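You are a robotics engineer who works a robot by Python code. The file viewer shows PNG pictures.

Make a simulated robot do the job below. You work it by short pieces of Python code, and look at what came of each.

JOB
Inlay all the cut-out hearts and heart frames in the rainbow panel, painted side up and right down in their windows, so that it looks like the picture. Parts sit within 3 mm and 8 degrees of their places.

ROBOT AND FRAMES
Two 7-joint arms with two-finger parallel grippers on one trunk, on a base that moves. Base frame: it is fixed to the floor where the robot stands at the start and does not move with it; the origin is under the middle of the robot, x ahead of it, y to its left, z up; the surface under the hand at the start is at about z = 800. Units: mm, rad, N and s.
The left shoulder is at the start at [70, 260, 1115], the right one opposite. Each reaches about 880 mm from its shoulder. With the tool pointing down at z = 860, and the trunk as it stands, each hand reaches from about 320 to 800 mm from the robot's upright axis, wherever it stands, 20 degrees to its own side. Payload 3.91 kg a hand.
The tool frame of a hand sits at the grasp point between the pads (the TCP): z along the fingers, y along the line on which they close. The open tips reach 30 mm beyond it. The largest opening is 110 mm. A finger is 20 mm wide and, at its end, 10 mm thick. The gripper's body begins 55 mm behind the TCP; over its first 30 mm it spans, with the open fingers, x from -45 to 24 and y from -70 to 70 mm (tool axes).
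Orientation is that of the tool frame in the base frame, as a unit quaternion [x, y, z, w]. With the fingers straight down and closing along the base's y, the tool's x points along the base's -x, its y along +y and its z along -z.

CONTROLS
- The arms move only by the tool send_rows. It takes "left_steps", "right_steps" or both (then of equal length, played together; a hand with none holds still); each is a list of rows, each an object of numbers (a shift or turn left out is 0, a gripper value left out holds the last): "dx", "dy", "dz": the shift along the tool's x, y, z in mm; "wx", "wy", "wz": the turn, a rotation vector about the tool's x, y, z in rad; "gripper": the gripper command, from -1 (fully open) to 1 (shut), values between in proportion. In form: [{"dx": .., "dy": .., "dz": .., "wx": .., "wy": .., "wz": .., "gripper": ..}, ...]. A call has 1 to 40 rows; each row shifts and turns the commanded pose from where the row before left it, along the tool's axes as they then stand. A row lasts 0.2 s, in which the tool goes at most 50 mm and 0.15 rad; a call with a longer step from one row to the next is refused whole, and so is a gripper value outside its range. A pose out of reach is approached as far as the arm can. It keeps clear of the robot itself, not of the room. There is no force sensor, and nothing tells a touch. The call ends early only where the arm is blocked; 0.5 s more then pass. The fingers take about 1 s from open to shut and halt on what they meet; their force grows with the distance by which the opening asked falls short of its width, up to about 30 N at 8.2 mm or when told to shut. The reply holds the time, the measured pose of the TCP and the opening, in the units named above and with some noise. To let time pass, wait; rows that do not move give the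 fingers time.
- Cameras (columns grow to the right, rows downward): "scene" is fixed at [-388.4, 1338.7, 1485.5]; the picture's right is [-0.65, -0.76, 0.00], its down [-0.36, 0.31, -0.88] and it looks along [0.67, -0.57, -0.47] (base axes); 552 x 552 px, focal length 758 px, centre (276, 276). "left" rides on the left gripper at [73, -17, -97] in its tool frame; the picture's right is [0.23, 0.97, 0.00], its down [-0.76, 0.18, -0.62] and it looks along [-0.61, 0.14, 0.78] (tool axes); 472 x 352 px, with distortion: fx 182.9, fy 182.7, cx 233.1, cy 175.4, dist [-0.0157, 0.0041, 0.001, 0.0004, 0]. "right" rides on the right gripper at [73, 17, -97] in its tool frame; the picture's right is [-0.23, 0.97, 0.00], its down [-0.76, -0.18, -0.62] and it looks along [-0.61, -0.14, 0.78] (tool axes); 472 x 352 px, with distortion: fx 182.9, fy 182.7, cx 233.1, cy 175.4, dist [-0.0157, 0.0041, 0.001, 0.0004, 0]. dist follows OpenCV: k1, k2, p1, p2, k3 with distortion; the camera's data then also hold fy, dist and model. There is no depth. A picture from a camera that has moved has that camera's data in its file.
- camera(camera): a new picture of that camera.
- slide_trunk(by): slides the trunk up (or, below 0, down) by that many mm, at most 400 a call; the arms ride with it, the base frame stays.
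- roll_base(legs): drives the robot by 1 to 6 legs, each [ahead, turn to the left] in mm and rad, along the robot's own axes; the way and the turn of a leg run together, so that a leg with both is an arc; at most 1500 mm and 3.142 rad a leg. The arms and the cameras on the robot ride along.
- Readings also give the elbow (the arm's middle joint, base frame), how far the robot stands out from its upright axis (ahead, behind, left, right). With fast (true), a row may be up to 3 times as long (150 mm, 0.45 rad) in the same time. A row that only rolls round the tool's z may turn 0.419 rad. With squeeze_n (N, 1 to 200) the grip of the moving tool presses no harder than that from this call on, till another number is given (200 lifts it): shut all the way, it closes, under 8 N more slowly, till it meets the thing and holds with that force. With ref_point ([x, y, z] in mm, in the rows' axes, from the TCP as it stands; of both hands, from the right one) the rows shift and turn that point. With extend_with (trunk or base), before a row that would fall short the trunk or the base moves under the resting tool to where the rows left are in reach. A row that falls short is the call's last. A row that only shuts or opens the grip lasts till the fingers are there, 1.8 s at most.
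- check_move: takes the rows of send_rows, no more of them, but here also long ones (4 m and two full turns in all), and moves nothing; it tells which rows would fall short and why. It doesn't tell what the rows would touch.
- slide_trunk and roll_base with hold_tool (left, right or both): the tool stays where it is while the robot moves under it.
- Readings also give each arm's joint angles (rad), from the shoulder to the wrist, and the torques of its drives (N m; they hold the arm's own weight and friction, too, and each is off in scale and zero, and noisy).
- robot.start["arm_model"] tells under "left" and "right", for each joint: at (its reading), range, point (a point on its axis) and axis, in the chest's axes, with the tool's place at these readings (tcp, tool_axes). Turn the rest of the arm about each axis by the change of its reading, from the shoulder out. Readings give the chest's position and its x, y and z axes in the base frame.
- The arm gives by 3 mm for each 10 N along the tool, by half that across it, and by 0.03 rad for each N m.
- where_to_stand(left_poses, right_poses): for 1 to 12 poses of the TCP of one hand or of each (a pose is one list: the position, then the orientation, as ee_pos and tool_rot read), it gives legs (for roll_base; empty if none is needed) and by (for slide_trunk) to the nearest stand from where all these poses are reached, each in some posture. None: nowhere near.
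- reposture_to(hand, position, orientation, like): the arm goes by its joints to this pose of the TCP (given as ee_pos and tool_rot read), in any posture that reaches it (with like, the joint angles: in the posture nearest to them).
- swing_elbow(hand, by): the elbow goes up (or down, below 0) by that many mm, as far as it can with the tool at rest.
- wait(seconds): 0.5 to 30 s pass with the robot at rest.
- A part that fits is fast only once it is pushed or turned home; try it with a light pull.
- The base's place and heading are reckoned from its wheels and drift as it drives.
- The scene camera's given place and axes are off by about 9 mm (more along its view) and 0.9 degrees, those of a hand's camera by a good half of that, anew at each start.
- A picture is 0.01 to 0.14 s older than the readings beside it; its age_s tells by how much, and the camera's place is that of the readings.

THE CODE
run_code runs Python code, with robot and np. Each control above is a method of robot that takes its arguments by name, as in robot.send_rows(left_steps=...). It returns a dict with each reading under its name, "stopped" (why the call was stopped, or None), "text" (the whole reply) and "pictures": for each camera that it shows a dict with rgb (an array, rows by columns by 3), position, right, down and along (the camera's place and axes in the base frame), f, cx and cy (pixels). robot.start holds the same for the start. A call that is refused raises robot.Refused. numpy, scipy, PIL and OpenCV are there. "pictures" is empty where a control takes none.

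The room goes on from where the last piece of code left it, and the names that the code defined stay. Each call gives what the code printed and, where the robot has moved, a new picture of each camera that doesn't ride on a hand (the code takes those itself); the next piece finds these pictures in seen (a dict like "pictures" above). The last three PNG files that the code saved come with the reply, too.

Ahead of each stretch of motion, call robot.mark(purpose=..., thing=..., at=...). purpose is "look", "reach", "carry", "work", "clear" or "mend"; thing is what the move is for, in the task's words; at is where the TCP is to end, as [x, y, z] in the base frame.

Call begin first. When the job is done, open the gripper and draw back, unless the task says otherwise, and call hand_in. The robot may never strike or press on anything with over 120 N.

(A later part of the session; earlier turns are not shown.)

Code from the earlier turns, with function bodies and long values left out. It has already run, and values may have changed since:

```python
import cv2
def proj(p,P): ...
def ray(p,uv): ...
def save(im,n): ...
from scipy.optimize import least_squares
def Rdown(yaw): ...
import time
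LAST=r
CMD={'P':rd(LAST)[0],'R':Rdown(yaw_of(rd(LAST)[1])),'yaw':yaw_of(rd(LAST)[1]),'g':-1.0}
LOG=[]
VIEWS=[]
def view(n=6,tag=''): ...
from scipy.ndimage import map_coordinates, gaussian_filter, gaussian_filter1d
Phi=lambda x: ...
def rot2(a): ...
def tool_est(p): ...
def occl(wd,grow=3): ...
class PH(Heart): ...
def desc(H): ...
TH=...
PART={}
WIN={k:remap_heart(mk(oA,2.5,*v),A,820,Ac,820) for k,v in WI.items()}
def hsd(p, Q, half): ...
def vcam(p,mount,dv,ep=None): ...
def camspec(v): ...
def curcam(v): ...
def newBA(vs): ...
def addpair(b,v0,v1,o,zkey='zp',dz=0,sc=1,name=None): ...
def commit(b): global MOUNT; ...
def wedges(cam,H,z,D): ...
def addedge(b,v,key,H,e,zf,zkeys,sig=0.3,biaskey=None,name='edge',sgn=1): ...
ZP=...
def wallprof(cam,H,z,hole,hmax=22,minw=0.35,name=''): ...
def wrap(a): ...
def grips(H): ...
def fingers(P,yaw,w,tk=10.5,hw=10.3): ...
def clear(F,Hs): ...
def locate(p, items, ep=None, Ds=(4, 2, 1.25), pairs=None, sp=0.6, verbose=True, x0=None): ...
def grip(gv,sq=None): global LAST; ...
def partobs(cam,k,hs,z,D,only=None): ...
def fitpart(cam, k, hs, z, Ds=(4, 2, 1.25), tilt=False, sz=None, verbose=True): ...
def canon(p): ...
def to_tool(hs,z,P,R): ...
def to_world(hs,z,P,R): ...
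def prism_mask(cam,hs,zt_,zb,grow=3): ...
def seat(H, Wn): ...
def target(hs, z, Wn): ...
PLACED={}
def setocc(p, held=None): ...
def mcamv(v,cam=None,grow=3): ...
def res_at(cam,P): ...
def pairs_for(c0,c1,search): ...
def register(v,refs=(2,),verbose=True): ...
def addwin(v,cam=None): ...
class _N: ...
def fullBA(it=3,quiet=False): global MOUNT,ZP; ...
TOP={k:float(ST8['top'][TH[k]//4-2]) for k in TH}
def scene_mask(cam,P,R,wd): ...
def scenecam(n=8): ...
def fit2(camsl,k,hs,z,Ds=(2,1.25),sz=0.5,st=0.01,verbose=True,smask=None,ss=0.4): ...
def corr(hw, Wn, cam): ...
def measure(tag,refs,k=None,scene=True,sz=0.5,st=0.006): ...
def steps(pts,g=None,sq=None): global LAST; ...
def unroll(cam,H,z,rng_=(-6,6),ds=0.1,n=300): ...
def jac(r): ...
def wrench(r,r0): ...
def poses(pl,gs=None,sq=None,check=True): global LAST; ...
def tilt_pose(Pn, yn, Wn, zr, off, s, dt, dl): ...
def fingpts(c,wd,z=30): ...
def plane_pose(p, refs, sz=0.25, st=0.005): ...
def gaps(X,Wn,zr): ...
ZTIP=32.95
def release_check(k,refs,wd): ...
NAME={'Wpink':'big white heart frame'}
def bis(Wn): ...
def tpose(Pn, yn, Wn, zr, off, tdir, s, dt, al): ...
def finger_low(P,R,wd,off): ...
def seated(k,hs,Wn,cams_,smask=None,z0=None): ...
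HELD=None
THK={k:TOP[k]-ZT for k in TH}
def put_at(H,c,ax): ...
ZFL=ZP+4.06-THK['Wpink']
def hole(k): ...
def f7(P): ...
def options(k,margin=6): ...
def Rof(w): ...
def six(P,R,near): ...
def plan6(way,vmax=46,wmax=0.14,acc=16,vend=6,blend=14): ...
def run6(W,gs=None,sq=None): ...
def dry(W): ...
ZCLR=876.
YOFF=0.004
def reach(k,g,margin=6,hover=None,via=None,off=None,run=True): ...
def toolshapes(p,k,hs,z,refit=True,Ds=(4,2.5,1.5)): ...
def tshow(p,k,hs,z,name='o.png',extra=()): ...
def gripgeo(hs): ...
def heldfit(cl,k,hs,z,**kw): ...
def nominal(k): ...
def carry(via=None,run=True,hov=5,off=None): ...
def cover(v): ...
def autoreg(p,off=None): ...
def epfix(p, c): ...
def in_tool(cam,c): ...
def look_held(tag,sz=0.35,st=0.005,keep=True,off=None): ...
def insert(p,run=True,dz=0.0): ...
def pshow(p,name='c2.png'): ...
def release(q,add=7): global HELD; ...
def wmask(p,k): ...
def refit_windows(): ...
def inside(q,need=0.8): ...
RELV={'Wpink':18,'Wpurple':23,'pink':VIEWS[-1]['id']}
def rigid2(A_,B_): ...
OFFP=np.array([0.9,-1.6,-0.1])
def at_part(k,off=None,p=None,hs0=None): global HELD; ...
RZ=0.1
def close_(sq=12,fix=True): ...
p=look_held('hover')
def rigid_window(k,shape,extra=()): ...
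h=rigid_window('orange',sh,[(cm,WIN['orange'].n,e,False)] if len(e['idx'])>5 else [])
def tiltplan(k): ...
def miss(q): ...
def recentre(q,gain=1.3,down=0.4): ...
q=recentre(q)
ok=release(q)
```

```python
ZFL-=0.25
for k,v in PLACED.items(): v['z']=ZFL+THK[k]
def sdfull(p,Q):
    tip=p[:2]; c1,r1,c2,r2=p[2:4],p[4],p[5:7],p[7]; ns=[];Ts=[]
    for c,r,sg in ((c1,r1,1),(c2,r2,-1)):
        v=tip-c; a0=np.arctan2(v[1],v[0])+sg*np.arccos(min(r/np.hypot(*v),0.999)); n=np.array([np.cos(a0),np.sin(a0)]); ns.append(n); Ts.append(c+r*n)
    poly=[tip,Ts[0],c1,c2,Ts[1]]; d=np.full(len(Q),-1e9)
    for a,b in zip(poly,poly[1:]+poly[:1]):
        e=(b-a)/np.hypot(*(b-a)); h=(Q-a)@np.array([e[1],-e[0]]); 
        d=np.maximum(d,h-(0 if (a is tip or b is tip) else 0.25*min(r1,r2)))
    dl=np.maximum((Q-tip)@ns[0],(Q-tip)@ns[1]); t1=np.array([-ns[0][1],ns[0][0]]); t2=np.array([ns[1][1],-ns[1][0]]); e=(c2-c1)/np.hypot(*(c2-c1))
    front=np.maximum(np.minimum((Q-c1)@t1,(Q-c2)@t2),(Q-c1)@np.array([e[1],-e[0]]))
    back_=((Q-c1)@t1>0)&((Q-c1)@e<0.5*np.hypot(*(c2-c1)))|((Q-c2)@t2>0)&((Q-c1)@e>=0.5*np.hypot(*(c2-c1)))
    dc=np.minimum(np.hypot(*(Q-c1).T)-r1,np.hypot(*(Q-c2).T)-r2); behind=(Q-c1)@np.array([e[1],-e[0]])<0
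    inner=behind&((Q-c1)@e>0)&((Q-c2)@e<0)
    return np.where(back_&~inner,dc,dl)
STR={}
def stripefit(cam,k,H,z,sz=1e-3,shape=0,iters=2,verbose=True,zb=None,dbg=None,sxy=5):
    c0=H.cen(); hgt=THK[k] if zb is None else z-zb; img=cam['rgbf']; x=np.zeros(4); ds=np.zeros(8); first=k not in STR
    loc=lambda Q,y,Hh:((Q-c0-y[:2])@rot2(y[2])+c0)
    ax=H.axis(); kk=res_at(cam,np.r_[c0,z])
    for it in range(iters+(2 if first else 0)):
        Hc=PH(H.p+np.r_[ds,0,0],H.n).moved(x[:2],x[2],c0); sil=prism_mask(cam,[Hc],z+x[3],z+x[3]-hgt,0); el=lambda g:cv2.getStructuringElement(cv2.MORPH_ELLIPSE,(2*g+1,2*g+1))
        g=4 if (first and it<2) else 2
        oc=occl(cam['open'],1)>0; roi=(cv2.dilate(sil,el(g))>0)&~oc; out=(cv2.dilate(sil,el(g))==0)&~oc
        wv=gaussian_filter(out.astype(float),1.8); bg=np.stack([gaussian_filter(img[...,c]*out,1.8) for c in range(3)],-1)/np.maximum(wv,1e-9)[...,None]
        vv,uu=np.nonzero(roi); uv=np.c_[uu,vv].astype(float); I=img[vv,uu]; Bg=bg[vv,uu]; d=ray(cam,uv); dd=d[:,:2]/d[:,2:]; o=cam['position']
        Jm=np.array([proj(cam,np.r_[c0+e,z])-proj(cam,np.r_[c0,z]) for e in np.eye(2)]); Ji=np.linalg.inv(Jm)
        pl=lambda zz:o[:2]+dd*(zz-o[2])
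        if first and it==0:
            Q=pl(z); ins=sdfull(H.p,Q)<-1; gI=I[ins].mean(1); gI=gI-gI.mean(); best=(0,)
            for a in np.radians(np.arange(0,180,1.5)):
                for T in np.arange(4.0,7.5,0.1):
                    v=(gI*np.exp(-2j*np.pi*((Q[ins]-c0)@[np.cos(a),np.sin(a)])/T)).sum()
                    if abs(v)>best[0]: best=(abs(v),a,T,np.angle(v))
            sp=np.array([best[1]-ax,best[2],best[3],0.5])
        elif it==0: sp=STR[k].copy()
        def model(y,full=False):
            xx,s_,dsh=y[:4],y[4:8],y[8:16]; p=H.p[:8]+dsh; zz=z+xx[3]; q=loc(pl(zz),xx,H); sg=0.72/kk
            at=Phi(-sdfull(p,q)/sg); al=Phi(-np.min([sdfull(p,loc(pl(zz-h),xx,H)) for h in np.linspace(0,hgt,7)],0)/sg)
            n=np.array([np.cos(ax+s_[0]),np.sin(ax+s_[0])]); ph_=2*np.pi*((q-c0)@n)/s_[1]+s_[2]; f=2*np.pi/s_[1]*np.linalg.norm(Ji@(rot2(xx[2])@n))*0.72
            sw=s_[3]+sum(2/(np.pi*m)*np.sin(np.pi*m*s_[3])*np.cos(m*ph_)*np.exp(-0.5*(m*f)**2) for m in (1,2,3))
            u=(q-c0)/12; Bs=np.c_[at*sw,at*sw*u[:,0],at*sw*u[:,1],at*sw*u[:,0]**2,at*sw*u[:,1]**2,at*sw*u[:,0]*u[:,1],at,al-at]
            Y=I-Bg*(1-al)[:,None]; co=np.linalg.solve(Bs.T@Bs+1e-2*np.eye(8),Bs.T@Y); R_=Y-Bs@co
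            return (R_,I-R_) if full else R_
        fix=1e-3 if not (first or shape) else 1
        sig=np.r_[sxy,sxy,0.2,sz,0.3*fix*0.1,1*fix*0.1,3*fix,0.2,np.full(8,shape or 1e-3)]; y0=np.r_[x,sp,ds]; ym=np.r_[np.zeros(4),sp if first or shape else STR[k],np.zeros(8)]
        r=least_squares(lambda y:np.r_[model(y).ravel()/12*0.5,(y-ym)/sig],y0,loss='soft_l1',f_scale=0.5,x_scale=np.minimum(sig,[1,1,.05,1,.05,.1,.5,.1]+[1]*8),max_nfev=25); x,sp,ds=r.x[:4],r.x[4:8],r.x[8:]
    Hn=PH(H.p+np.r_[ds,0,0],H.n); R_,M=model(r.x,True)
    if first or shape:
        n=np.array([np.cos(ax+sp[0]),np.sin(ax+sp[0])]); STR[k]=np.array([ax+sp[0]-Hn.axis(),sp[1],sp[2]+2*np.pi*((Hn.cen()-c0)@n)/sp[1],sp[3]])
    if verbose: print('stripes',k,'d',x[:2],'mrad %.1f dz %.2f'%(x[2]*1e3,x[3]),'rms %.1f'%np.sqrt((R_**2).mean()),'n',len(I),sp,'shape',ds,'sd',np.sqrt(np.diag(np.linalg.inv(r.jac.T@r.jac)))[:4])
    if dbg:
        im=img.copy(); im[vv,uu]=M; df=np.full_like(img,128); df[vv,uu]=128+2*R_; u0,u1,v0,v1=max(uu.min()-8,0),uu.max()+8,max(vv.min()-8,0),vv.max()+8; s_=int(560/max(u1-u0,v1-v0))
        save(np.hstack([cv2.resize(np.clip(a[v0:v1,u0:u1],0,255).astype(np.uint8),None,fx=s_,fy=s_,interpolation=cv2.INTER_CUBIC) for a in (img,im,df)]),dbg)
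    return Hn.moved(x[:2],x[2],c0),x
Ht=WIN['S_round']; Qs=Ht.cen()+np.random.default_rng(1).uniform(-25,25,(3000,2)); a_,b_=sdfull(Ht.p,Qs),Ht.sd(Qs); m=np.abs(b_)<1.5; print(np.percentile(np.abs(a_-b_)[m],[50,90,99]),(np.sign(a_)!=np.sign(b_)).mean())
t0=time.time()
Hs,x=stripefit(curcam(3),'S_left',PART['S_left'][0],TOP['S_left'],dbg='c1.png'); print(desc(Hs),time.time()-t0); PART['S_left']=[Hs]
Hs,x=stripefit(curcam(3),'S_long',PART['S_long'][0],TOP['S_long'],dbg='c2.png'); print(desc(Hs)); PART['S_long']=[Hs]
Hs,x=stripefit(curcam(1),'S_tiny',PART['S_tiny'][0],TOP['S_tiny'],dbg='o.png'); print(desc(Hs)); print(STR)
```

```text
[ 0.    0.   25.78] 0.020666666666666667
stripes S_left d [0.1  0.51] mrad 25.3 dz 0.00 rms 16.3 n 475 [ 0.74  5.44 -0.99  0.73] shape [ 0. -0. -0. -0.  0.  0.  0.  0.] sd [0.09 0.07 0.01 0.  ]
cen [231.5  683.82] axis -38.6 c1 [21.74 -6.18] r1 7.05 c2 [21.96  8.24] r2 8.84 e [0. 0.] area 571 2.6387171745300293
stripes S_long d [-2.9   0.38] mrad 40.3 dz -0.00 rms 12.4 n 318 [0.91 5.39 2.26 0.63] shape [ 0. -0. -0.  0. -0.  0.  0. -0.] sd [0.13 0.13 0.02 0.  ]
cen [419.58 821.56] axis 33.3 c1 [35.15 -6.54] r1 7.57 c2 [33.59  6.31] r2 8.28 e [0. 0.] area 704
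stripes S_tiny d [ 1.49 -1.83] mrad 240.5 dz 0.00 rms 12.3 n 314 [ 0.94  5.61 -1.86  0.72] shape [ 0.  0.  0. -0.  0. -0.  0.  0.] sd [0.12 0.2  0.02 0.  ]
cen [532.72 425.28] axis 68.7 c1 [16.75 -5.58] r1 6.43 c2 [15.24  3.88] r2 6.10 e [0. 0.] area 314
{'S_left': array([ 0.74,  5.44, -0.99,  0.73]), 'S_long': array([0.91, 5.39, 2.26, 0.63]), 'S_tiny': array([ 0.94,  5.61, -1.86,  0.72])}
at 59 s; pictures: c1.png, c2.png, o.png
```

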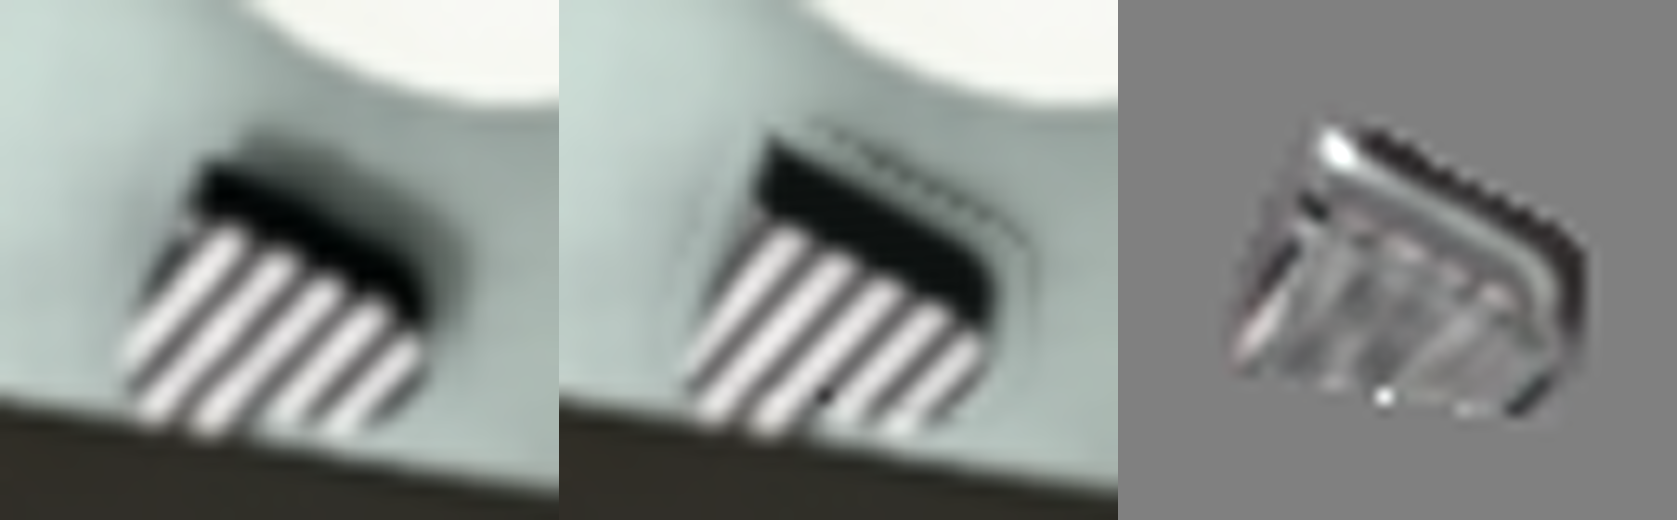

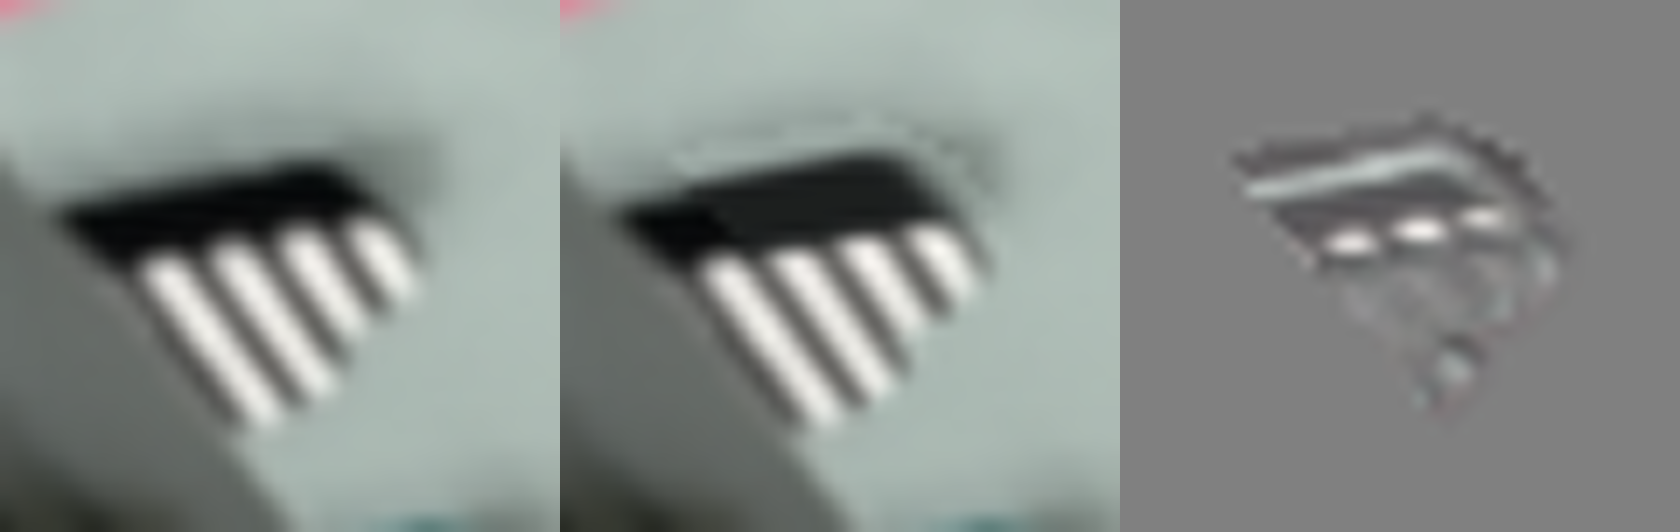

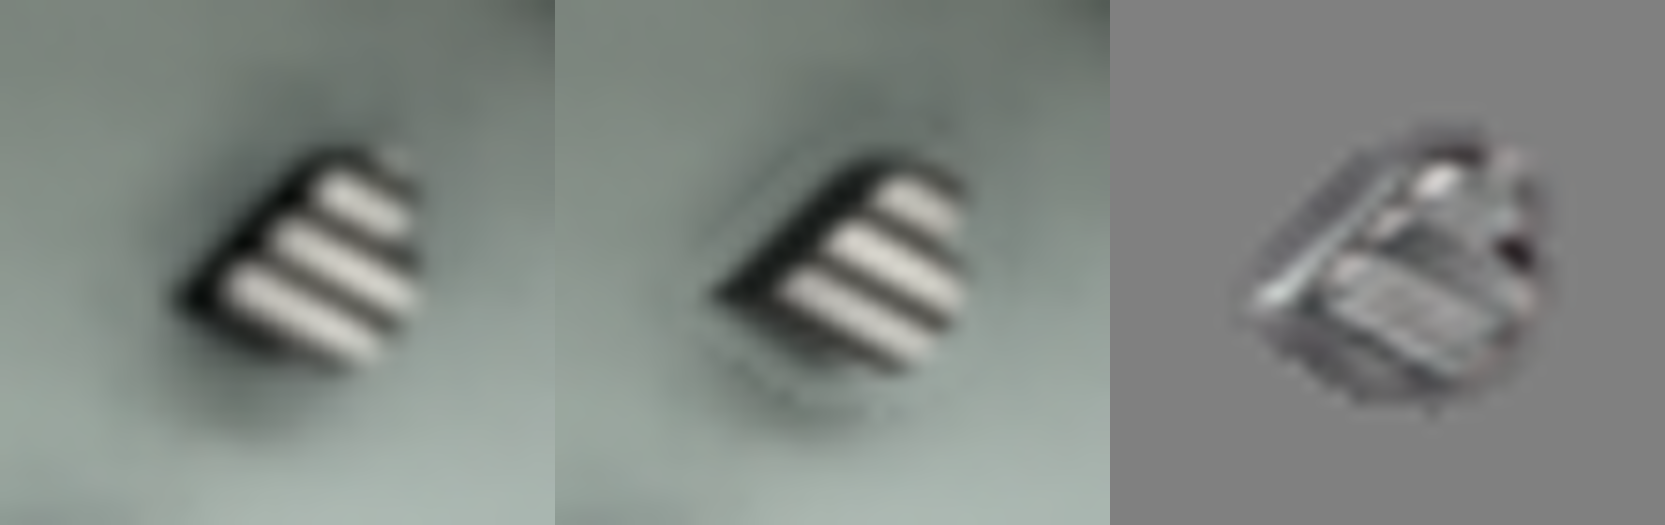

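```python
def sdfull(p,Q):
    tip=p[:2]; c1,r1,c2,r2=p[2:4],p[4],p[5:7],p[7]; Ts=[]
    for c,r,sg in ((c1,r1,1),(c2,r2,-1)):
        v=tip-c; a0=np.arctan2(v[1],v[0])+sg*np.arccos(min(r/np.hypot(*v),0.999)); Ts.append(c+r*np.array([np.cos(a0),np.sin(a0)]))
    poly=np.array([tip,Ts[0],c1,c2,Ts[1]]); e=np.roll(poly,-1,0)-poly; e/=np.hypot(e[:,0],e[:,1])[:,None]; n=np.c_[e[:,1],-e[:,0]]
    d=Q@n.T-(poly*n).sum(1); dl=np.maximum(d[:,0],d[:,4]); df=d[:,1:4].max(1)
    dp=np.where(df<0,dl,np.maximum(dl,0)+df*5)
    return np.minimum(dp,np.minimum(np.hypot(*(Q-c1).T)-r1,np.hypot(*(Q-c2).T)-r2))
lin=lambda v:(np.clip(v,0,255)/255)**2.2; unl=lambda L:255*(np.maximum(L,0)+1e-4)**(1/2.2)
STR={}; SGB=0.66
def stripefit(cam,k,H,z,sz=1e-3,shape=0,iters=2,verbose=True,zb=None,dbg=None,sxy=5,sh=1e-3):
    c0=H.cen(); hgt=THK[k] if zb is None else z-zb; img=cam['rgbf']; x=np.zeros(4); ds=np.zeros(9); first=k not in STR
    loc=lambda Q,y:((Q-c0-y[:2])@rot2(y[2])+c0)
    ax=H.axis(); kk=res_at(cam,np.r_[c0,z])
    for it in range(iters+(2 if first else 0)):
        Hc=PH(H.p+np.r_[ds[:8],0,0],H.n).moved(x[:2],x[2],c0); sil=prism_mask(cam,[Hc],z+x[3],z+x[3]-hgt-ds[8],0); el=lambda g:cv2.getStructuringElement(cv2.MORPH_ELLIPSE,(2*g+1,2*g+1))
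        g=3 if (first and it<2) else 1
        oc=occl(cam['open'],0)>0; roi=(cv2.dilate(sil,el(g))>0)&~oc; out=(cv2.dilate(sil,el(g))==0)
        wv=gaussian_filter(out.astype(float),1.0,truncate=6); bg=np.stack([gaussian_filter(img[...,c]*out,1.0,truncate=6) for c in range(3)],-1)/np.maximum(wv,1e-14)[...,None]
        vv,uu=np.nonzero(roi); uv=np.c_[uu,vv].astype(float); I=img[vv,uu]; IL=lin(I); Bg=lin(bg[vv,uu]); d=ray(cam,uv); dd=d[:,:2]/d[:,2:]; o=cam['position']; wl=1/np.maximum(I.mean(1),40)[:,None]**1.2*400
        Jm=np.array([proj(cam,np.r_[c0+e,z])-proj(cam,np.r_[c0,z]) for e in np.eye(2)]); Ji=np.linalg.inv(Jm).T
        pl=lambda zz:o[:2]+dd*(zz-o[2])
        if first and it==0:
            Q=pl(z); ins=sdfull(H.p,Q)<-1; gI=I[ins].mean(1); gI=gI-gI.mean(); best=(0,)
            for a in np.radians(np.arange(0,180,1.5)):
                for T in np.arange(4.0,7.5,0.1):
                    v=(gI*np.exp(-2j*np.pi*((Q[ins]-c0)@[np.cos(a),np.sin(a)])/T)).sum()
                    if abs(v)>best[0]: best=(abs(v),a,T,np.angle(v))
            sp=np.array([best[1]-ax,best[2],best[3],0.5])
        elif it==0: sp=STR[k].copy()
        def model(y,full=False):
            xx,s_,dsh=y[:4],y[4:8],y[8:16]; p=H.p[:8]+dsh; zz=z+xx[3]; q=loc(pl(zz),xx); sg=SGB/kk
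            at=Phi(-sdfull(p,q)/sg); al=Phi(-np.min([sdfull(p,loc(pl(zz-h),xx)) for h in np.linspace(0,hgt+y[16],9)],0)/sg)
            n=np.array([np.cos(ax+s_[0]),np.sin(ax+s_[0])]); ph_=2*np.pi*((q-c0)@n)/s_[1]+s_[2]; f=2*np.pi/s_[1]*np.linalg.norm((rot2(xx[2])@n)@Ji)*SGB
            sw=s_[3]+sum(2/(np.pi*m)*np.sin(np.pi*m*s_[3])*np.cos(m*ph_)*np.exp(-0.5*(m*f)**2) for m in (1,2,3))
            u=(q-c0)/12; Bs=np.c_[at*sw,at*sw*u[:,0],at*sw*u[:,1],at*sw*u[:,0]**2,at*sw*u[:,1]**2,at*sw*u[:,0]*u[:,1],at,al-at]
            Y=IL-Bg*(1-al)[:,None]; Bw=Bs*wl; co=np.linalg.solve(Bw.T@Bw+1e-2*np.eye(8),Bw.T@(Y*wl)); M=unl(IL-Y+Bs@co)
            return (I-M,M) if full else I-M
        fix=1e-3 if not (first or shape) else 1
        sig=np.r_[sxy,sxy,0.2,sz,0.3*fix,1*fix,3*fix,0.2,np.full(8,shape or 1e-3),sh]; y0=np.r_[x,sp,ds]; ym=np.r_[np.zeros(4),sp if first or shape else STR[k],np.zeros(9)]
        r=least_squares(lambda y:np.r_[model(y).ravel()/12*0.5,(y-ym)/sig],y0,loss='soft_l1',f_scale=0.5,x_scale=np.minimum(sig,[1,1,.05,1,.05,.1,.5,.1]+[1]*9),max_nfev=25); x,sp,ds=r.x[:4],r.x[4:8],r.x[8:]
    Hn=PH(H.p+np.r_[ds[:8],0,0],H.n); R_,M=model(r.x,True)
    if first or shape:
        n=np.array([np.cos(ax+sp[0]),np.sin(ax+sp[0])]); STR[k]=np.array([ax+sp[0]-Hn.axis(),sp[1],sp[2]+2*np.pi*((Hn.cen()-c0)@n)/sp[1],sp[3]])
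    if verbose: print('stripes',k,'d',x[:2],'mrad %.1f dz %.2f'%(x[2]*1e3,x[3]),'rms %.1f'%np.sqrt((R_**2).mean()),'n',len(I),sp,'shape',ds,'sd',np.sqrt(np.diag(np.linalg.inv(r.jac.T@r.jac)))[:4])
    if dbg:
        im=img.copy(); im[vv,uu]=M; df=np.full_like(img,128); df[vv,uu]=128+2*R_; u0,u1,v0,v1=max(uu.min()-8,0),uu.max()+8,max(vv.min()-8,0),vv.max()+8; s_=int(560/max(u1-u0,v1-v0))
        save(np.hstack([cv2.resize(np.clip(a[v0:v1,u0:u1],0,255).astype(np.uint8),None,fx=s_,fy=s_,interpolation=cv2.INTER_CUBIC) for a in (img,im,df)]),dbg)
    return Hn.moved(x[:2],x[2],c0),x
a_=sdfull(Ht.p,Qs); print(np.percentile(np.abs(a_-b_)[m],[50,90,99]),(np.sign(a_)!=np.sign(b_)).mean())
Hs,x=stripefit(curcam(3),'S_left',PART['S_left'][0],TOP['S_left'],dbg='c1.png',sh=2); print(desc(Hs)); PART['S_left']=[Hs]
stripefit(curcam(0),'S_left',Hs,TOP['S_left'],sh=2)
Hs,x=stripefit(curcam(3),'S_long',PART['S_long'][0],TOP['S_long'],dbg='c2.png',sh=2); print(desc(Hs)); PART['S_long']=[Hs]
Hs,x=stripefit(curcam(1),'S_tiny',put_at(PART['S_tiny'][0],(532.7,425.3),68),TOP['S_tiny'],dbg='o.png',sh=2); print(desc(Hs)); print(STR); PART['S_tiny']=[Hs]
stripefit(curcam(6),'S_tiny',Hs,TOP['S_tiny'],sh=2); stripefit(curcam(0),'S_tiny',Hs,TOP['S_tiny'],sh=2)
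```

```text
[0.   0.   0.05] 0.0
stripes S_left d [ 0.02 -0.74] mrad 0.6 dz 0.00 rms 12.5 n 438 [ 0.74  5.46 -1.02  0.47] shape [ 0.   -0.   -0.   -0.    0.    0.    0.    0.    0.92] sd [0.13 0.09 0.01 0.  ]
cen [231.52 683.08] axis -38.6 c1 [21.74 -6.18] r1 7.05 c2 [21.96  8.24] r2 8.84 e [0. 0.] area 571
stripes S_left d [ 0.56 -0.75] mrad -1.1 dz 0.00 rms 16.6 n 269 [ 0.74  5.46 -1.02  0.47] shape [-0.    0.    0.    0.    0.    0.   -0.    0.    1.66] sd [0.03 0.12 0.   0.  ]
stripes S_long d [-0.3   0.24] mrad -8.4 dz 0.00 rms 7.6 n 282 [0.91 5.39 2.49 0.47] shape [-0.    0.    0.    0.    0.    0.   -0.   -0.   -0.63] sd [0.15 0.12 0.01 0.  ]
cen [419.29 821.79] axis 32.8 c1 [35.15 -6.54] r1 7.57 c2 [33.59  6.31] r2 8.28 e [0. 0.] area 704
stripes S_tiny d [0.35 0.07] mrad 40.7 dz 0.00 rms 10.8 n 245 [ 0.91  5.62 -1.98  0.51] shape [ 0.   -0.    0.   -0.    0.   -0.    0.    0.    0.64] sd [0.15 0.18 0.02 0.  ]
cen [533.05 425.37] axis 70.3 c1 [16.75 -5.58] r1 6.43 c2 [15.24  3.88] r2 6.10 e [0. 0.] area 314
{'S_left': array([ 0.74,  5.46, -1.02,  0.47]), 'S_long': array([0.91, 5.39, 2.49, 0.47]), 'S_tiny': array([ 0.91,  5.62, -1.98,  0.51])}
stripes S_tiny d [0.29 1.17] mrad 89.2 dz 0.00 rms 16.2 n 138 [ 0.91  5.62 -1.98  0.66] shape [ 0.    0.   -0.    0.    0.   -0.    0.    0.    0.87] sd [0.14 0.17 0.03 0.  ]
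stripes S_tiny d [0.88 0.81] mrad 27.3 dz 0.00 rms 10.5 n 139 [ 0.91  5.62 -1.98  0.5 ] shape [ 0.   -0.    0.   -0.    0.   -0.    0.    0.    4.59] sd [0.34 0.28 0.03 0.  ]
at 59 s; pictures: c1.png, c2.png, o.png
```

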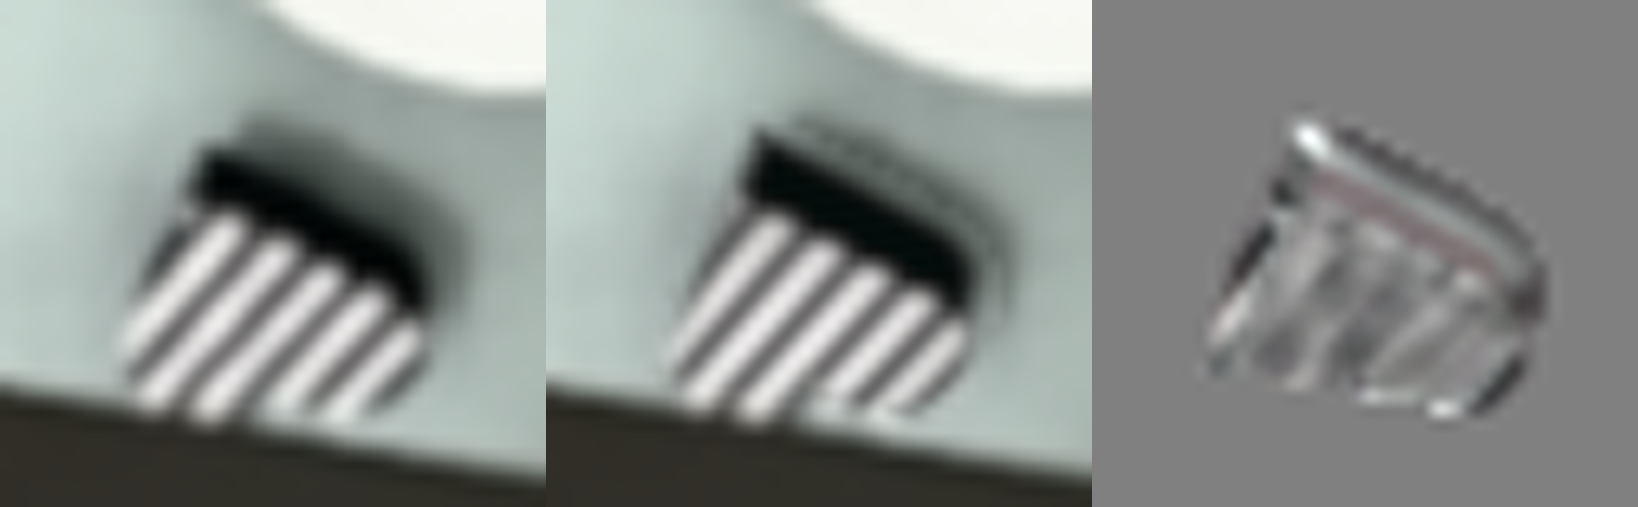

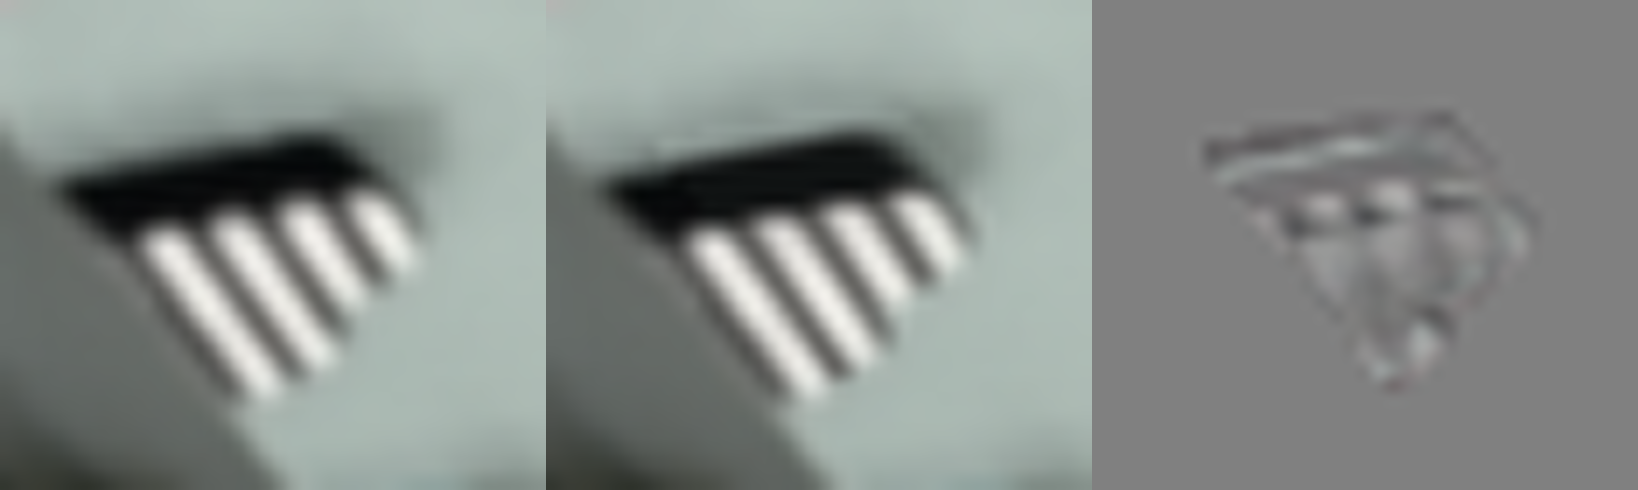

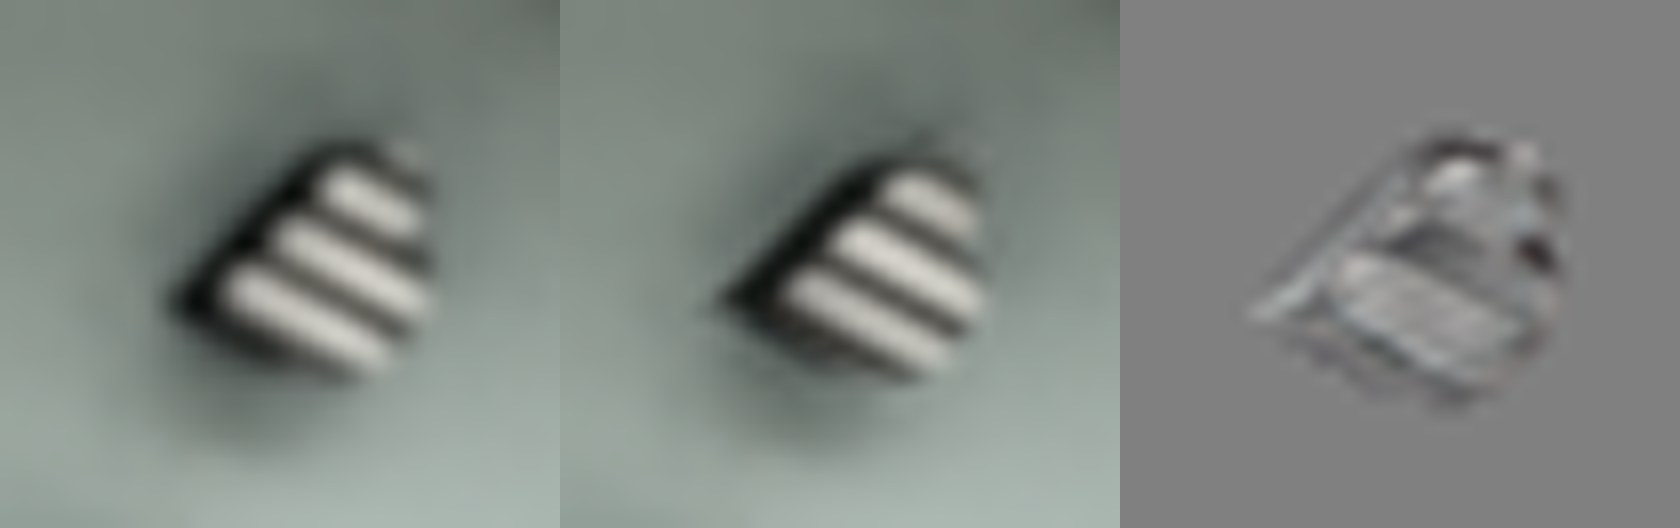

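```python
import inspect
print({k:v for k,v in STR.items()}); print(CMD, ZCLR, RZ)
for k in ['S_long','S_left','S_tiny']: options(k); print(desc(PART[k][0]), desc(hole(k)[0]), seat(PART[k][0],hole(k)[0]))
```

```text
{'S_left': array([ 0.74,  5.46, -1.02,  0.47]), 'S_long': array([0.91, 5.39, 2.49, 0.47]), 'S_tiny': array([ 0.91,  5.62, -1.98,  0.51])}
{'P': array([549.66, 578.29, 851.19]), 'R': array([[ 0.66,  0.75,  0.  ],
       [ 0.75, -0.66,  0.  ],
       [ 0.  ,  0.  , -1.  ]]), 'yaw': np.float64(-2.294542414179472), 'g': -0.11090909090909085} 876.0 0.1
S_long 0 cam on lobe side yaw -2.97 -> -3.07 q7 -0.7 -> -0.7 w 27.1 foot 29/35 off 3.9 table 48.6 teal panel 23.9 Wpurple
S_long 1 cam on tip side yaw 0.17 -> 0.07 q7 2.5 -> 2.4 w 27.1 foot 29/35 off 3.9 table 48.6 teal panel 24.2 Wpurple
S_long 2 cam on tip side yaw -5.28 -> -5.39 q7 -3.0 -> -3.1 w 28.2 foot 29/33 off 4.7 table 28.7 teal panel 20.1 Wpurple
S_long 3 cam on lobe side yaw -2.14 -> -2.24 q7 0.2 -> 0.1 w 28.2 foot 29/33 off 4.7 table 28.5 teal panel 20.2 Wpurple
cen [419.29 821.79] axis 32.8 c1 [35.15 -6.54] r1 7.57 c2 [33.59  6.31] r2 8.28 e [0. 0.] area 704 cen [305.99 533.13] axis 26.6 c1 [37.08 -6.81] r1 7.75 c2 [35.29  6.68] r2 8.64 e [0. 0.] area 767 (array([-113.1 , -288.56]), np.float64(-0.10608740997574799), np.float64(0.545420101134097), np.float64(0.08677447043391735))
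S_left 0 cam on lobe side yaw -4.41 -> -2.94 q7 -2.5 -> -0.1 w 28.0 foot 14/21 off -0.4 table 99.0  panel -3.1 Worange
S_left 1 cam on tip side yaw -1.27 -> 0.20 q7 0.7 -> 3.0 w 28.0 foot 14/21 off -0.4 table 99.0  panel -3.1 Worange
S_left 2 cam on tip side yaw -6.21 -> -4.74 q7 -4.3 -> -1.9 w 26.3 foot 12/22 off -3.0 table 99.0  panel 16.0 Worange
S_left 3 cam on lobe side yaw -3.07 -> -1.60 q7 -1.1 -> 1.3 w 26.3 foot 12/22 off -3.0 table 99.0  panel 16.0 Worange
cen [231.52 683.08] axis -38.6 c1 [21.74 -6.18] r1 7.05 c2 [21.96  8.24] r2 8.84 e [0. 0.] area 571 cen [579.08 528.43] axis 45.2 c1 [22.83 -6.04] r1 7.82 c2 [22.72  8.2 ] r2 9.63 e [0. 0.] area 640 (array([ 347.52, -154.61]), np.float64(1.4687109351903398), np.float64(0.7025670733504734), np.float64(0.08083876342404435))
S_tiny 0 cam on lobe side yaw -2.61 -> -3.98 q7 0.3 -> -1.2 w 18.8 foot 9/16 off -1.9 table 12.2 yellow panel 5.6 Wpurple
S_tiny 1 cam on tip side yaw 0.53 -> -0.83 q7 3.5 -> 1.9 w 18.8 foot 9/16 off -1.9 table 12.2 yellow panel 5.4 Wpurple
S_tiny 2 cam on tip side yaw -4.41 -> -5.78 q7 -1.5 -> -3.0 w 21.0 foot 10/14 off -0.2 table 24.6 yellow panel 12.3 Wpurple
S_tiny 3 cam on lobe side yaw -1.27 -> -2.63 q7 1.7 -> 0.1 w 21.0 foot 10/14 off -0.2 table 24.6 yellow panel 12.3 Wpurple
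cen [533.05 425.37] axis 70.3 c1 [16.75 -5.58] r1 6.43 c2 [15.24  3.88] r2 6.10 e [0. 0.] area 314 cen [430.17 462.06] axis -6.4 c1 [17.46 -5.84] r1 7.21 c2 [16.81  3.95] r2 6.28 e [0. 0.] area 358 (array([-102.83,   36.66]), np.float64(-1.3670628720073774), np.float64(0.6055842148046539), np.float64(0.12468249526829633))
at 59 s; pictures: none, as the robot has not moved
```

```python
SOPT=dict(zb=None,sh=1e-3)
def heldfit(cl,k,hs,z,**kw):
    if k[0]!='S': return fit2(cl,k,hs,z,**kw)
    world=z>700
    H,x=stripefit(cl[0],k,hs[0],z,sz=kw.get('sz',0.5),zb=ZP if world else None,sh=(1.5 if kw.get('sz',0.5)>=1 else 1e-3),dbg='d.png',verbose=kw.get('verbose',True),sxy=2)
    return [H],np.r_[x,0,0],[]
def at_stripe(k,off=None,p=None):
    global HELD
    off=OFFP if off is None else off
    p=view(10,k+' down') if p is None else p; P=CMD['P']+off; hs,z=to_tool(PART[k],TOP[k],P,Rdown(CMD['yaw']+YOFF))
    rz=P[2]-(tool_est(p)[0][2]+RZ); z1=z+0.6*rz
    ref=hole(k)[0].offset(-0.52); d,a,_,_=seat(hs[0],hole(k)[0]); ref=ref.moved(-d,0); ref=ref.moved(np.zeros(2),-a,hs[0].cen())
    STR.pop(k,None); H,x=stripefit(canon(p),k,ref,z1,sz=1e-3,shape=0.05,iters=3)
    H2,x=stripefit(canon(p),k,H,z1,sz=2,shape=0.02); L=np.sqrt(ref.area()); ss=np.hypot(0.25,25/L); dz=0.6*rz+x[3]*0.4**2/(0.4**2+ss**2)
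    print('part higher than planned: by readings %.2f, by size %.2f, taken %.2f'%(rz,0.6*rz+x[3],dz)); z+=dz
    H,x=stripefit(canon(p),k,H,z,sz=1e-3,shape=0.15,dbg='d.png'); hs=[H]
    gripgeo(hs); tshow(p,k,hs,z); HELD=dict(k=k,hs=hs,z=z,dz=dz); return p
def insert(p,run=True,dz=0.0):
    k=HELD['k']; Wn,zr=hole(k); Pn,yn,cl,sd_=nominal(k); t=tiltplan(k); off=p['off']; al,d1,d2,s0,sc=t['al'],t['d1'],t['d2']+dz,t['s0'],t['sc']
    seq=[(s0,-2.0,al),(s0,0.3,al),(s0,d1,al),(0.4*s0,d1,al),(sc,d1,al),(sc,(d1+min(d1,d2))/2,al*0.5),(sc,min(d1,d2),0),(sc*0.35,d2,0)]
    pl=[tpose(Pn-off,yn-p['yoff'],Wn,zr,off,t['b'],*q) for q in seq]; fl=[finger_low(*q,HELD['w'],off)-zr for q in pl]; print('fingers over rim',np.array(fl))
    if min(fl)<0.45: raise RuntimeError('fingers low')
    if run: poses(pl)
k='S_long'; g=options(k)[3]; W=reach(k,g,run=False); print(W[:,:4])
```

```text
S_long 0 cam on lobe side yaw -2.97 -> -3.07 q7 -0.7 -> -0.7 w 27.1 foot 29/35 off 3.9 table 48.6 teal panel 23.9 Wpurple
S_long 1 cam on tip side yaw 0.17 -> 0.07 q7 2.5 -> 2.4 w 27.1 foot 29/35 off 3.9 table 48.6 teal panel 24.2 Wpurple
S_long 2 cam on tip side yaw -5.28 -> -5.39 q7 -3.0 -> -3.1 w 28.2 foot 29/33 off 4.7 table 28.7 teal panel 20.1 Wpurple
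S_long 3 cam on lobe side yaw -2.14 -> -2.24 q7 0.2 -> 0.1 w 28.2 foot 29/33 off 4.7 table 28.5 teal panel 20.2 Wpurple
11 every row is in reach
[[549.66 578.29 860.6   -2.29]
 [543.41 590.56 877.68  -2.29]
 [524.93 626.8  878.43  -2.26]
 [504.47 666.95 877.13  -2.24]
 [484.   707.09 875.84  -2.22]
 [463.53 747.24 874.54  -2.19]
 [443.07 787.39 873.24  -2.17]
 [427.4  818.11 868.64  -2.15]
 [423.52 825.72 850.73  -2.14]
 [423.52 825.72 839.27  -2.14]
 [423.52 825.72 835.15  -2.14]]
at 59 s; pictures: scene
```

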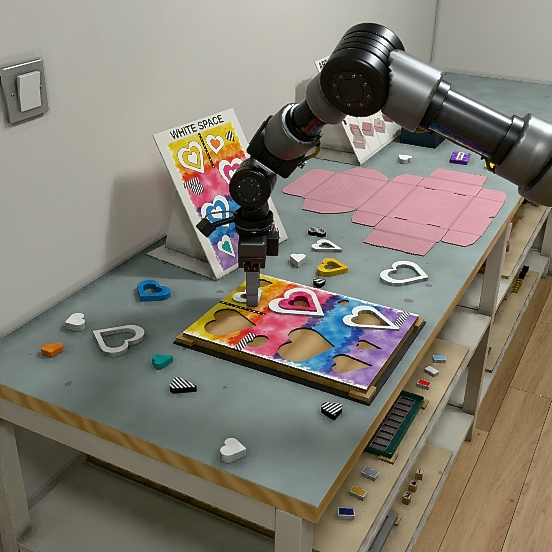

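```python
reach(k,g); p=at_stripe(k)
```

```text
t=61.7 stopped None P [423.1 824.3 834.3] err [-0.42 -1.42 -0.85] rot err mrad [0.   0.   0.14] open 39.8 q [ 0.62  2.04 -2.1   1.17 -0.19  0.77 -0.05] elbow [268.6, 644.6, 1224.5]
stripes S_long d [-0.08  1.44] mrad 38.0 dz -0.00 rms 10.2 n 1391 [-2.25  5.4  -1.76  0.47] shape [-0.03  0.02  0.05 -0.03 -0.24 -0.    0.   -0.02  0.  ] sd [0.07 0.05 0.   0.  ]
stripes S_long d [0.09 0.03] mrad 0.1 dz -0.20 rms 10.2 n 1386 [-2.25  5.41 -1.83  0.47] shape [-0.  0.  0. -0. -0. -0. -0.  0.  0.] sd [0.15 0.06 0.   0.31]
part higher than planned: by readings 0.00, by size -0.20, taken -0.03
stripes S_long d [-0.03  0.01] mrad 1.4 dz 0.00 rms 10.1 n 1381 [-2.25  5.4  -1.84  0.46] shape [-0.2   0.05  0.11 -0.04  0.03  0.01 -0.01 -0.02  0.  ] sd [0.15 0.11 0.01 0.  ]
grip centre off [-0.22  1.24] yaw off 0.038 width 28.0
at 62 s; pictures: scene, d.png, o.png
```

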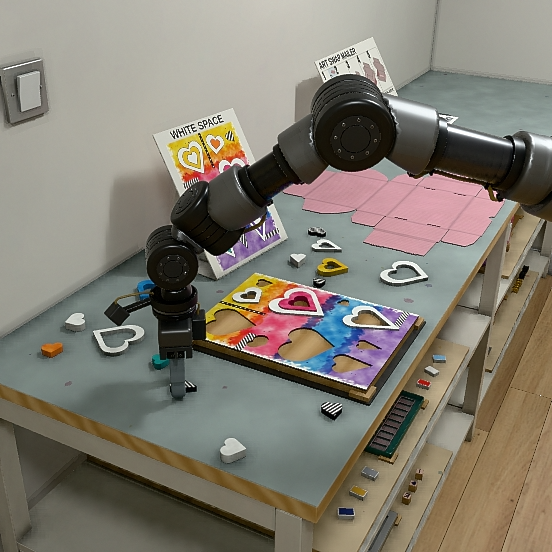

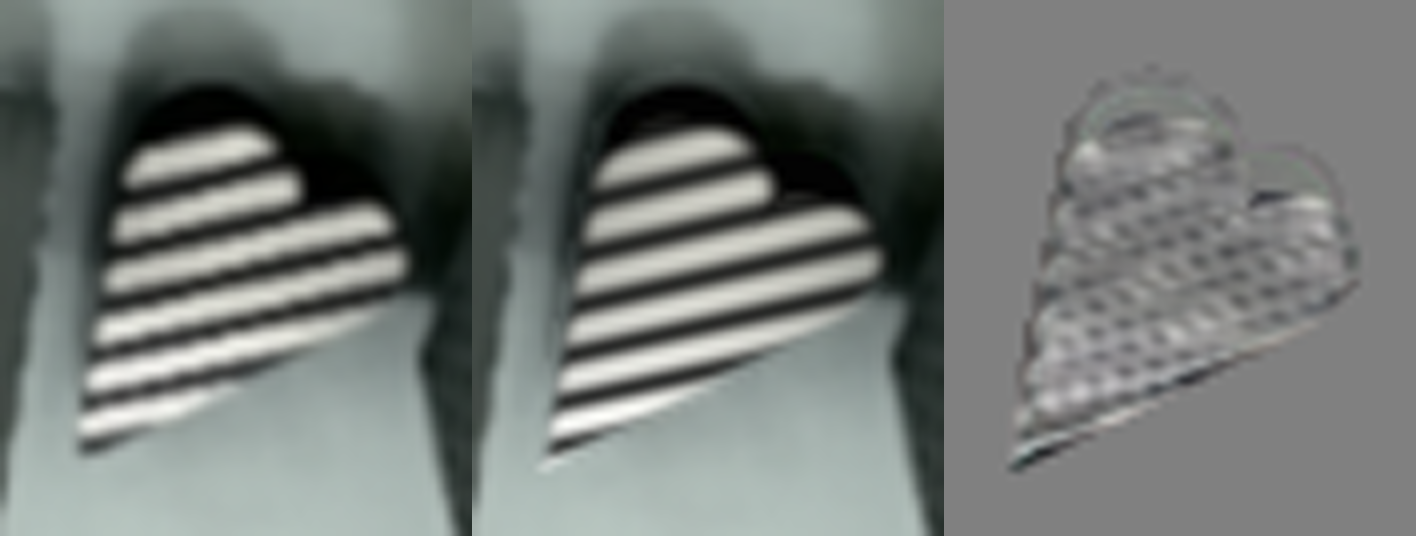

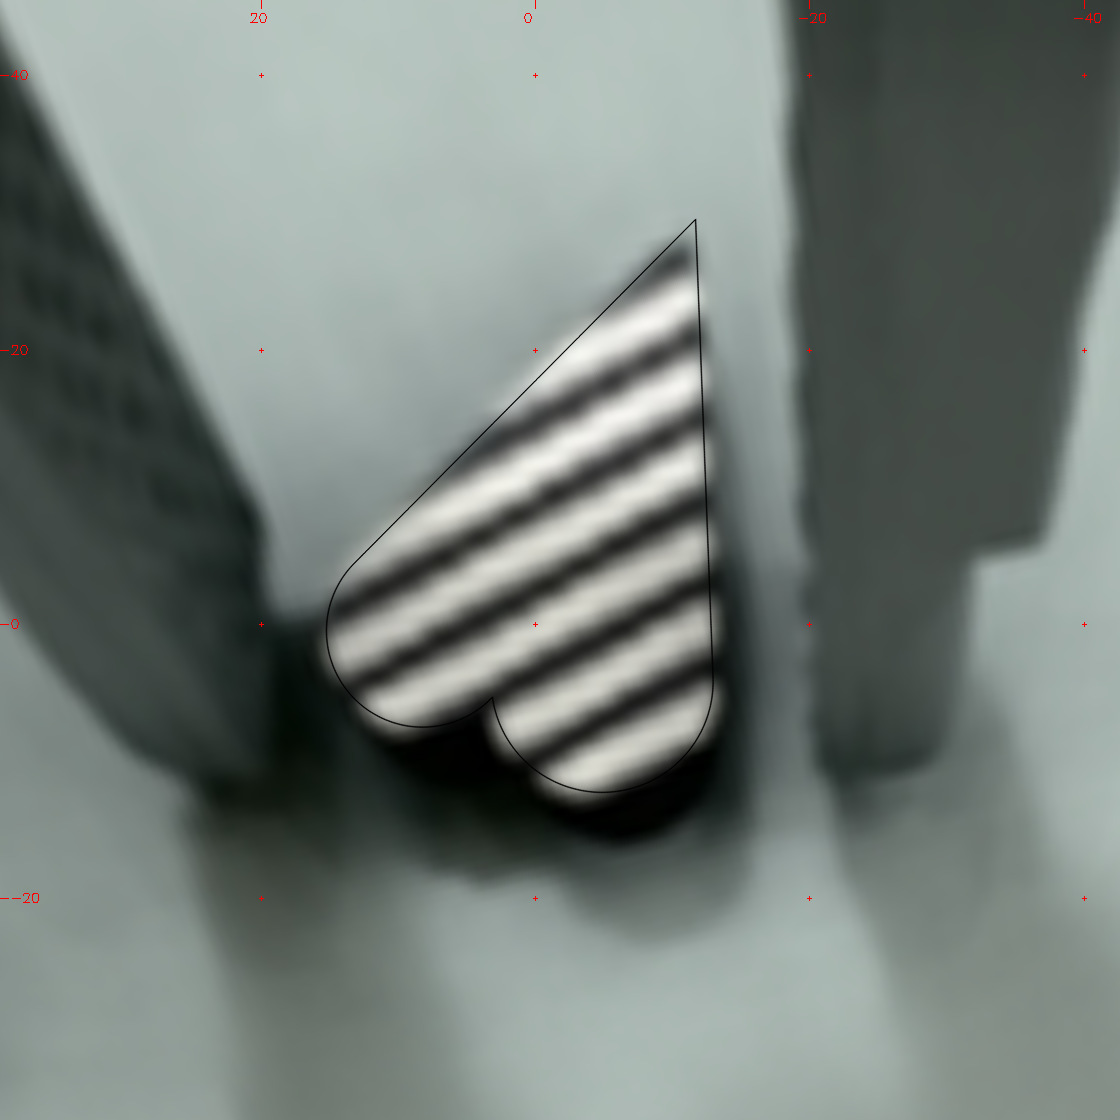

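```python
p=close_(); HELD['yaw1']=g['yaw']+g['a']; W=carry(run=False); print(W[:,:4])
```

```text
t=62.9 stopped None P [423.6 824.  834.3] err [ 0.08 -1.72 -0.85] rot err mrad [0.   0.   0.14] open 27.4 q [ 0.62  2.04 -2.1   1.17 -0.19  0.77 -0.05] elbow [268.6, 644.6, 1224.5]
stripes S_long d [0.95 0.3 ] mrad 33.9 dz 0.10 rms 10.5 n 1110 [-2.25  5.4  -1.85  0.47] shape [-0. -0.  0.  0. -0.  0.  0.  0. -0.] sd [0.07 0.06 0.   0.14]
grip centre off [0.62 0.64] yaw off 0.034 width 28.0
fingertips above underside 4.53
play 0.64 rms 0.08 {'al': np.float64(0.07883808420522127), 'd1': 2.0, 'd2': 2.6, 's0': 2.0, 'sc': np.float64(-1.2547475937550707), 'b': array([-0.88, -0.47])}
12 every row is in reach
[[423.52 825.72 844.31  -2.14]
 [423.52 825.7  868.72  -2.14]
 [411.15 794.39 882.35  -2.16]
 [395.04 753.59 882.1   -2.18]
 [378.92 712.78 881.82  -2.2 ]
 [362.81 671.98 881.54  -2.22]
 [346.7  631.17 881.25  -2.24]
 [330.58 590.37 880.97  -2.26]
 [318.08 558.71 880.43  -2.27]
 [310.53 539.59 876.17  -2.28]
 [309.39 536.71 866.25  -2.28]
 [309.39 536.71 862.25  -2.28]]
at 63 s; pictures: scene, d.png
```

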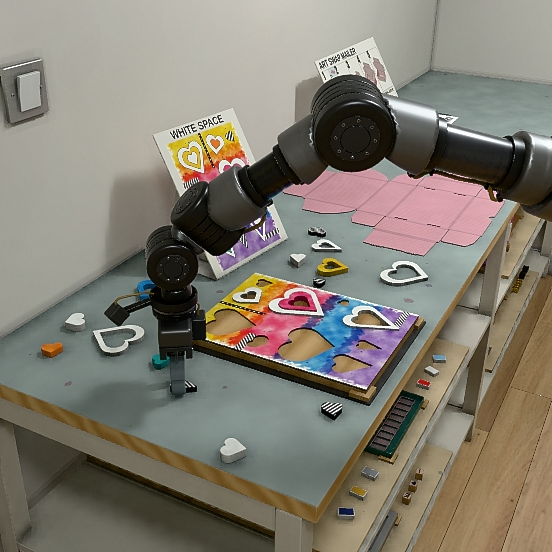

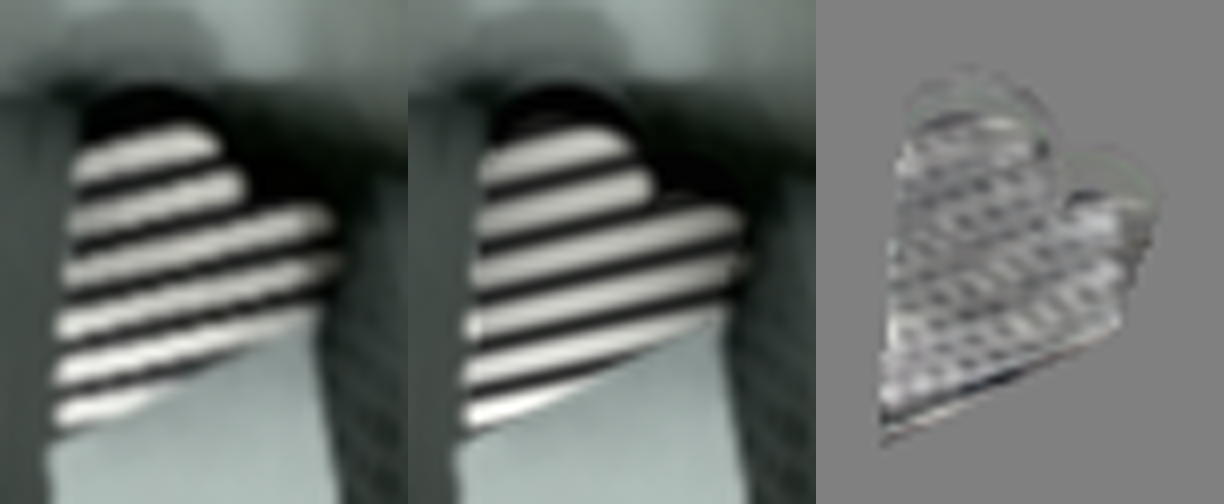

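```python
carry(); p=look_held('hover'); pshow(p); insert(p,run=False)
```

```text
play 0.64 rms 0.08 {'al': np.float64(0.07883808420522127), 'd1': 2.0, 'd2': 2.6, 's0': 2.0, 'sc': np.float64(-1.2547475937550707), 'b': array([-0.88, -0.47])}
t=65.8 stopped None P [311.6 535.6 861.6] err [ 2.21 -1.11 -0.65] rot err mrad [-0.9  -4.02  3.89] open 27.4 q [ 0.29  2.36 -1.51  2.43 -0.32 -0.13  0.24] elbow [238.7, 579.9, 1348.2]
reg 37 {'prior': (6, 1.15), 'pair23': (52, 0.99), 'pair6': (24, 0.64), 'pair2': (82, 1.05)} dv [ 0.72  0.37 -0.22 -1.88  0.79 -1.95] sd [0.05 0.06 0.07 0.83 0.69 0.32] true-cmd [ 2.06 -1.74 -0.31] [-3.26 -2.98  1.24]
stripes S_long d [-0.04 -0.06] mrad -3.0 dz 0.02 rms 13.0 n 1110 [-2.25  5.4  -1.85  0.48] shape [-0. -0.  0. -0. -0. -0.  0.  0.  0.] sd [0.07 0.05 0.   0.14]
gap   [ 0.97  0.93  0.89  0.85  0.51 -1.64 -1.19  0.26 -2.19 -1.01  1.76  2.44  2.43  2.41]
depth [-5.   -5.66 -6.31 -6.96 -7.61 -8.25 -8.34 -8.03 -8.31 -8.14 -7.48 -6.85 -6.22 -5.59]
offset at the part [ 2.19 -1.89 -0.33] yaw 0.0012
fingers over rim [7.78 5.48 3.78 3.78 3.78 3.15 2.51 1.91]
at 66 s; pictures: scene, d.png, c2.png
```

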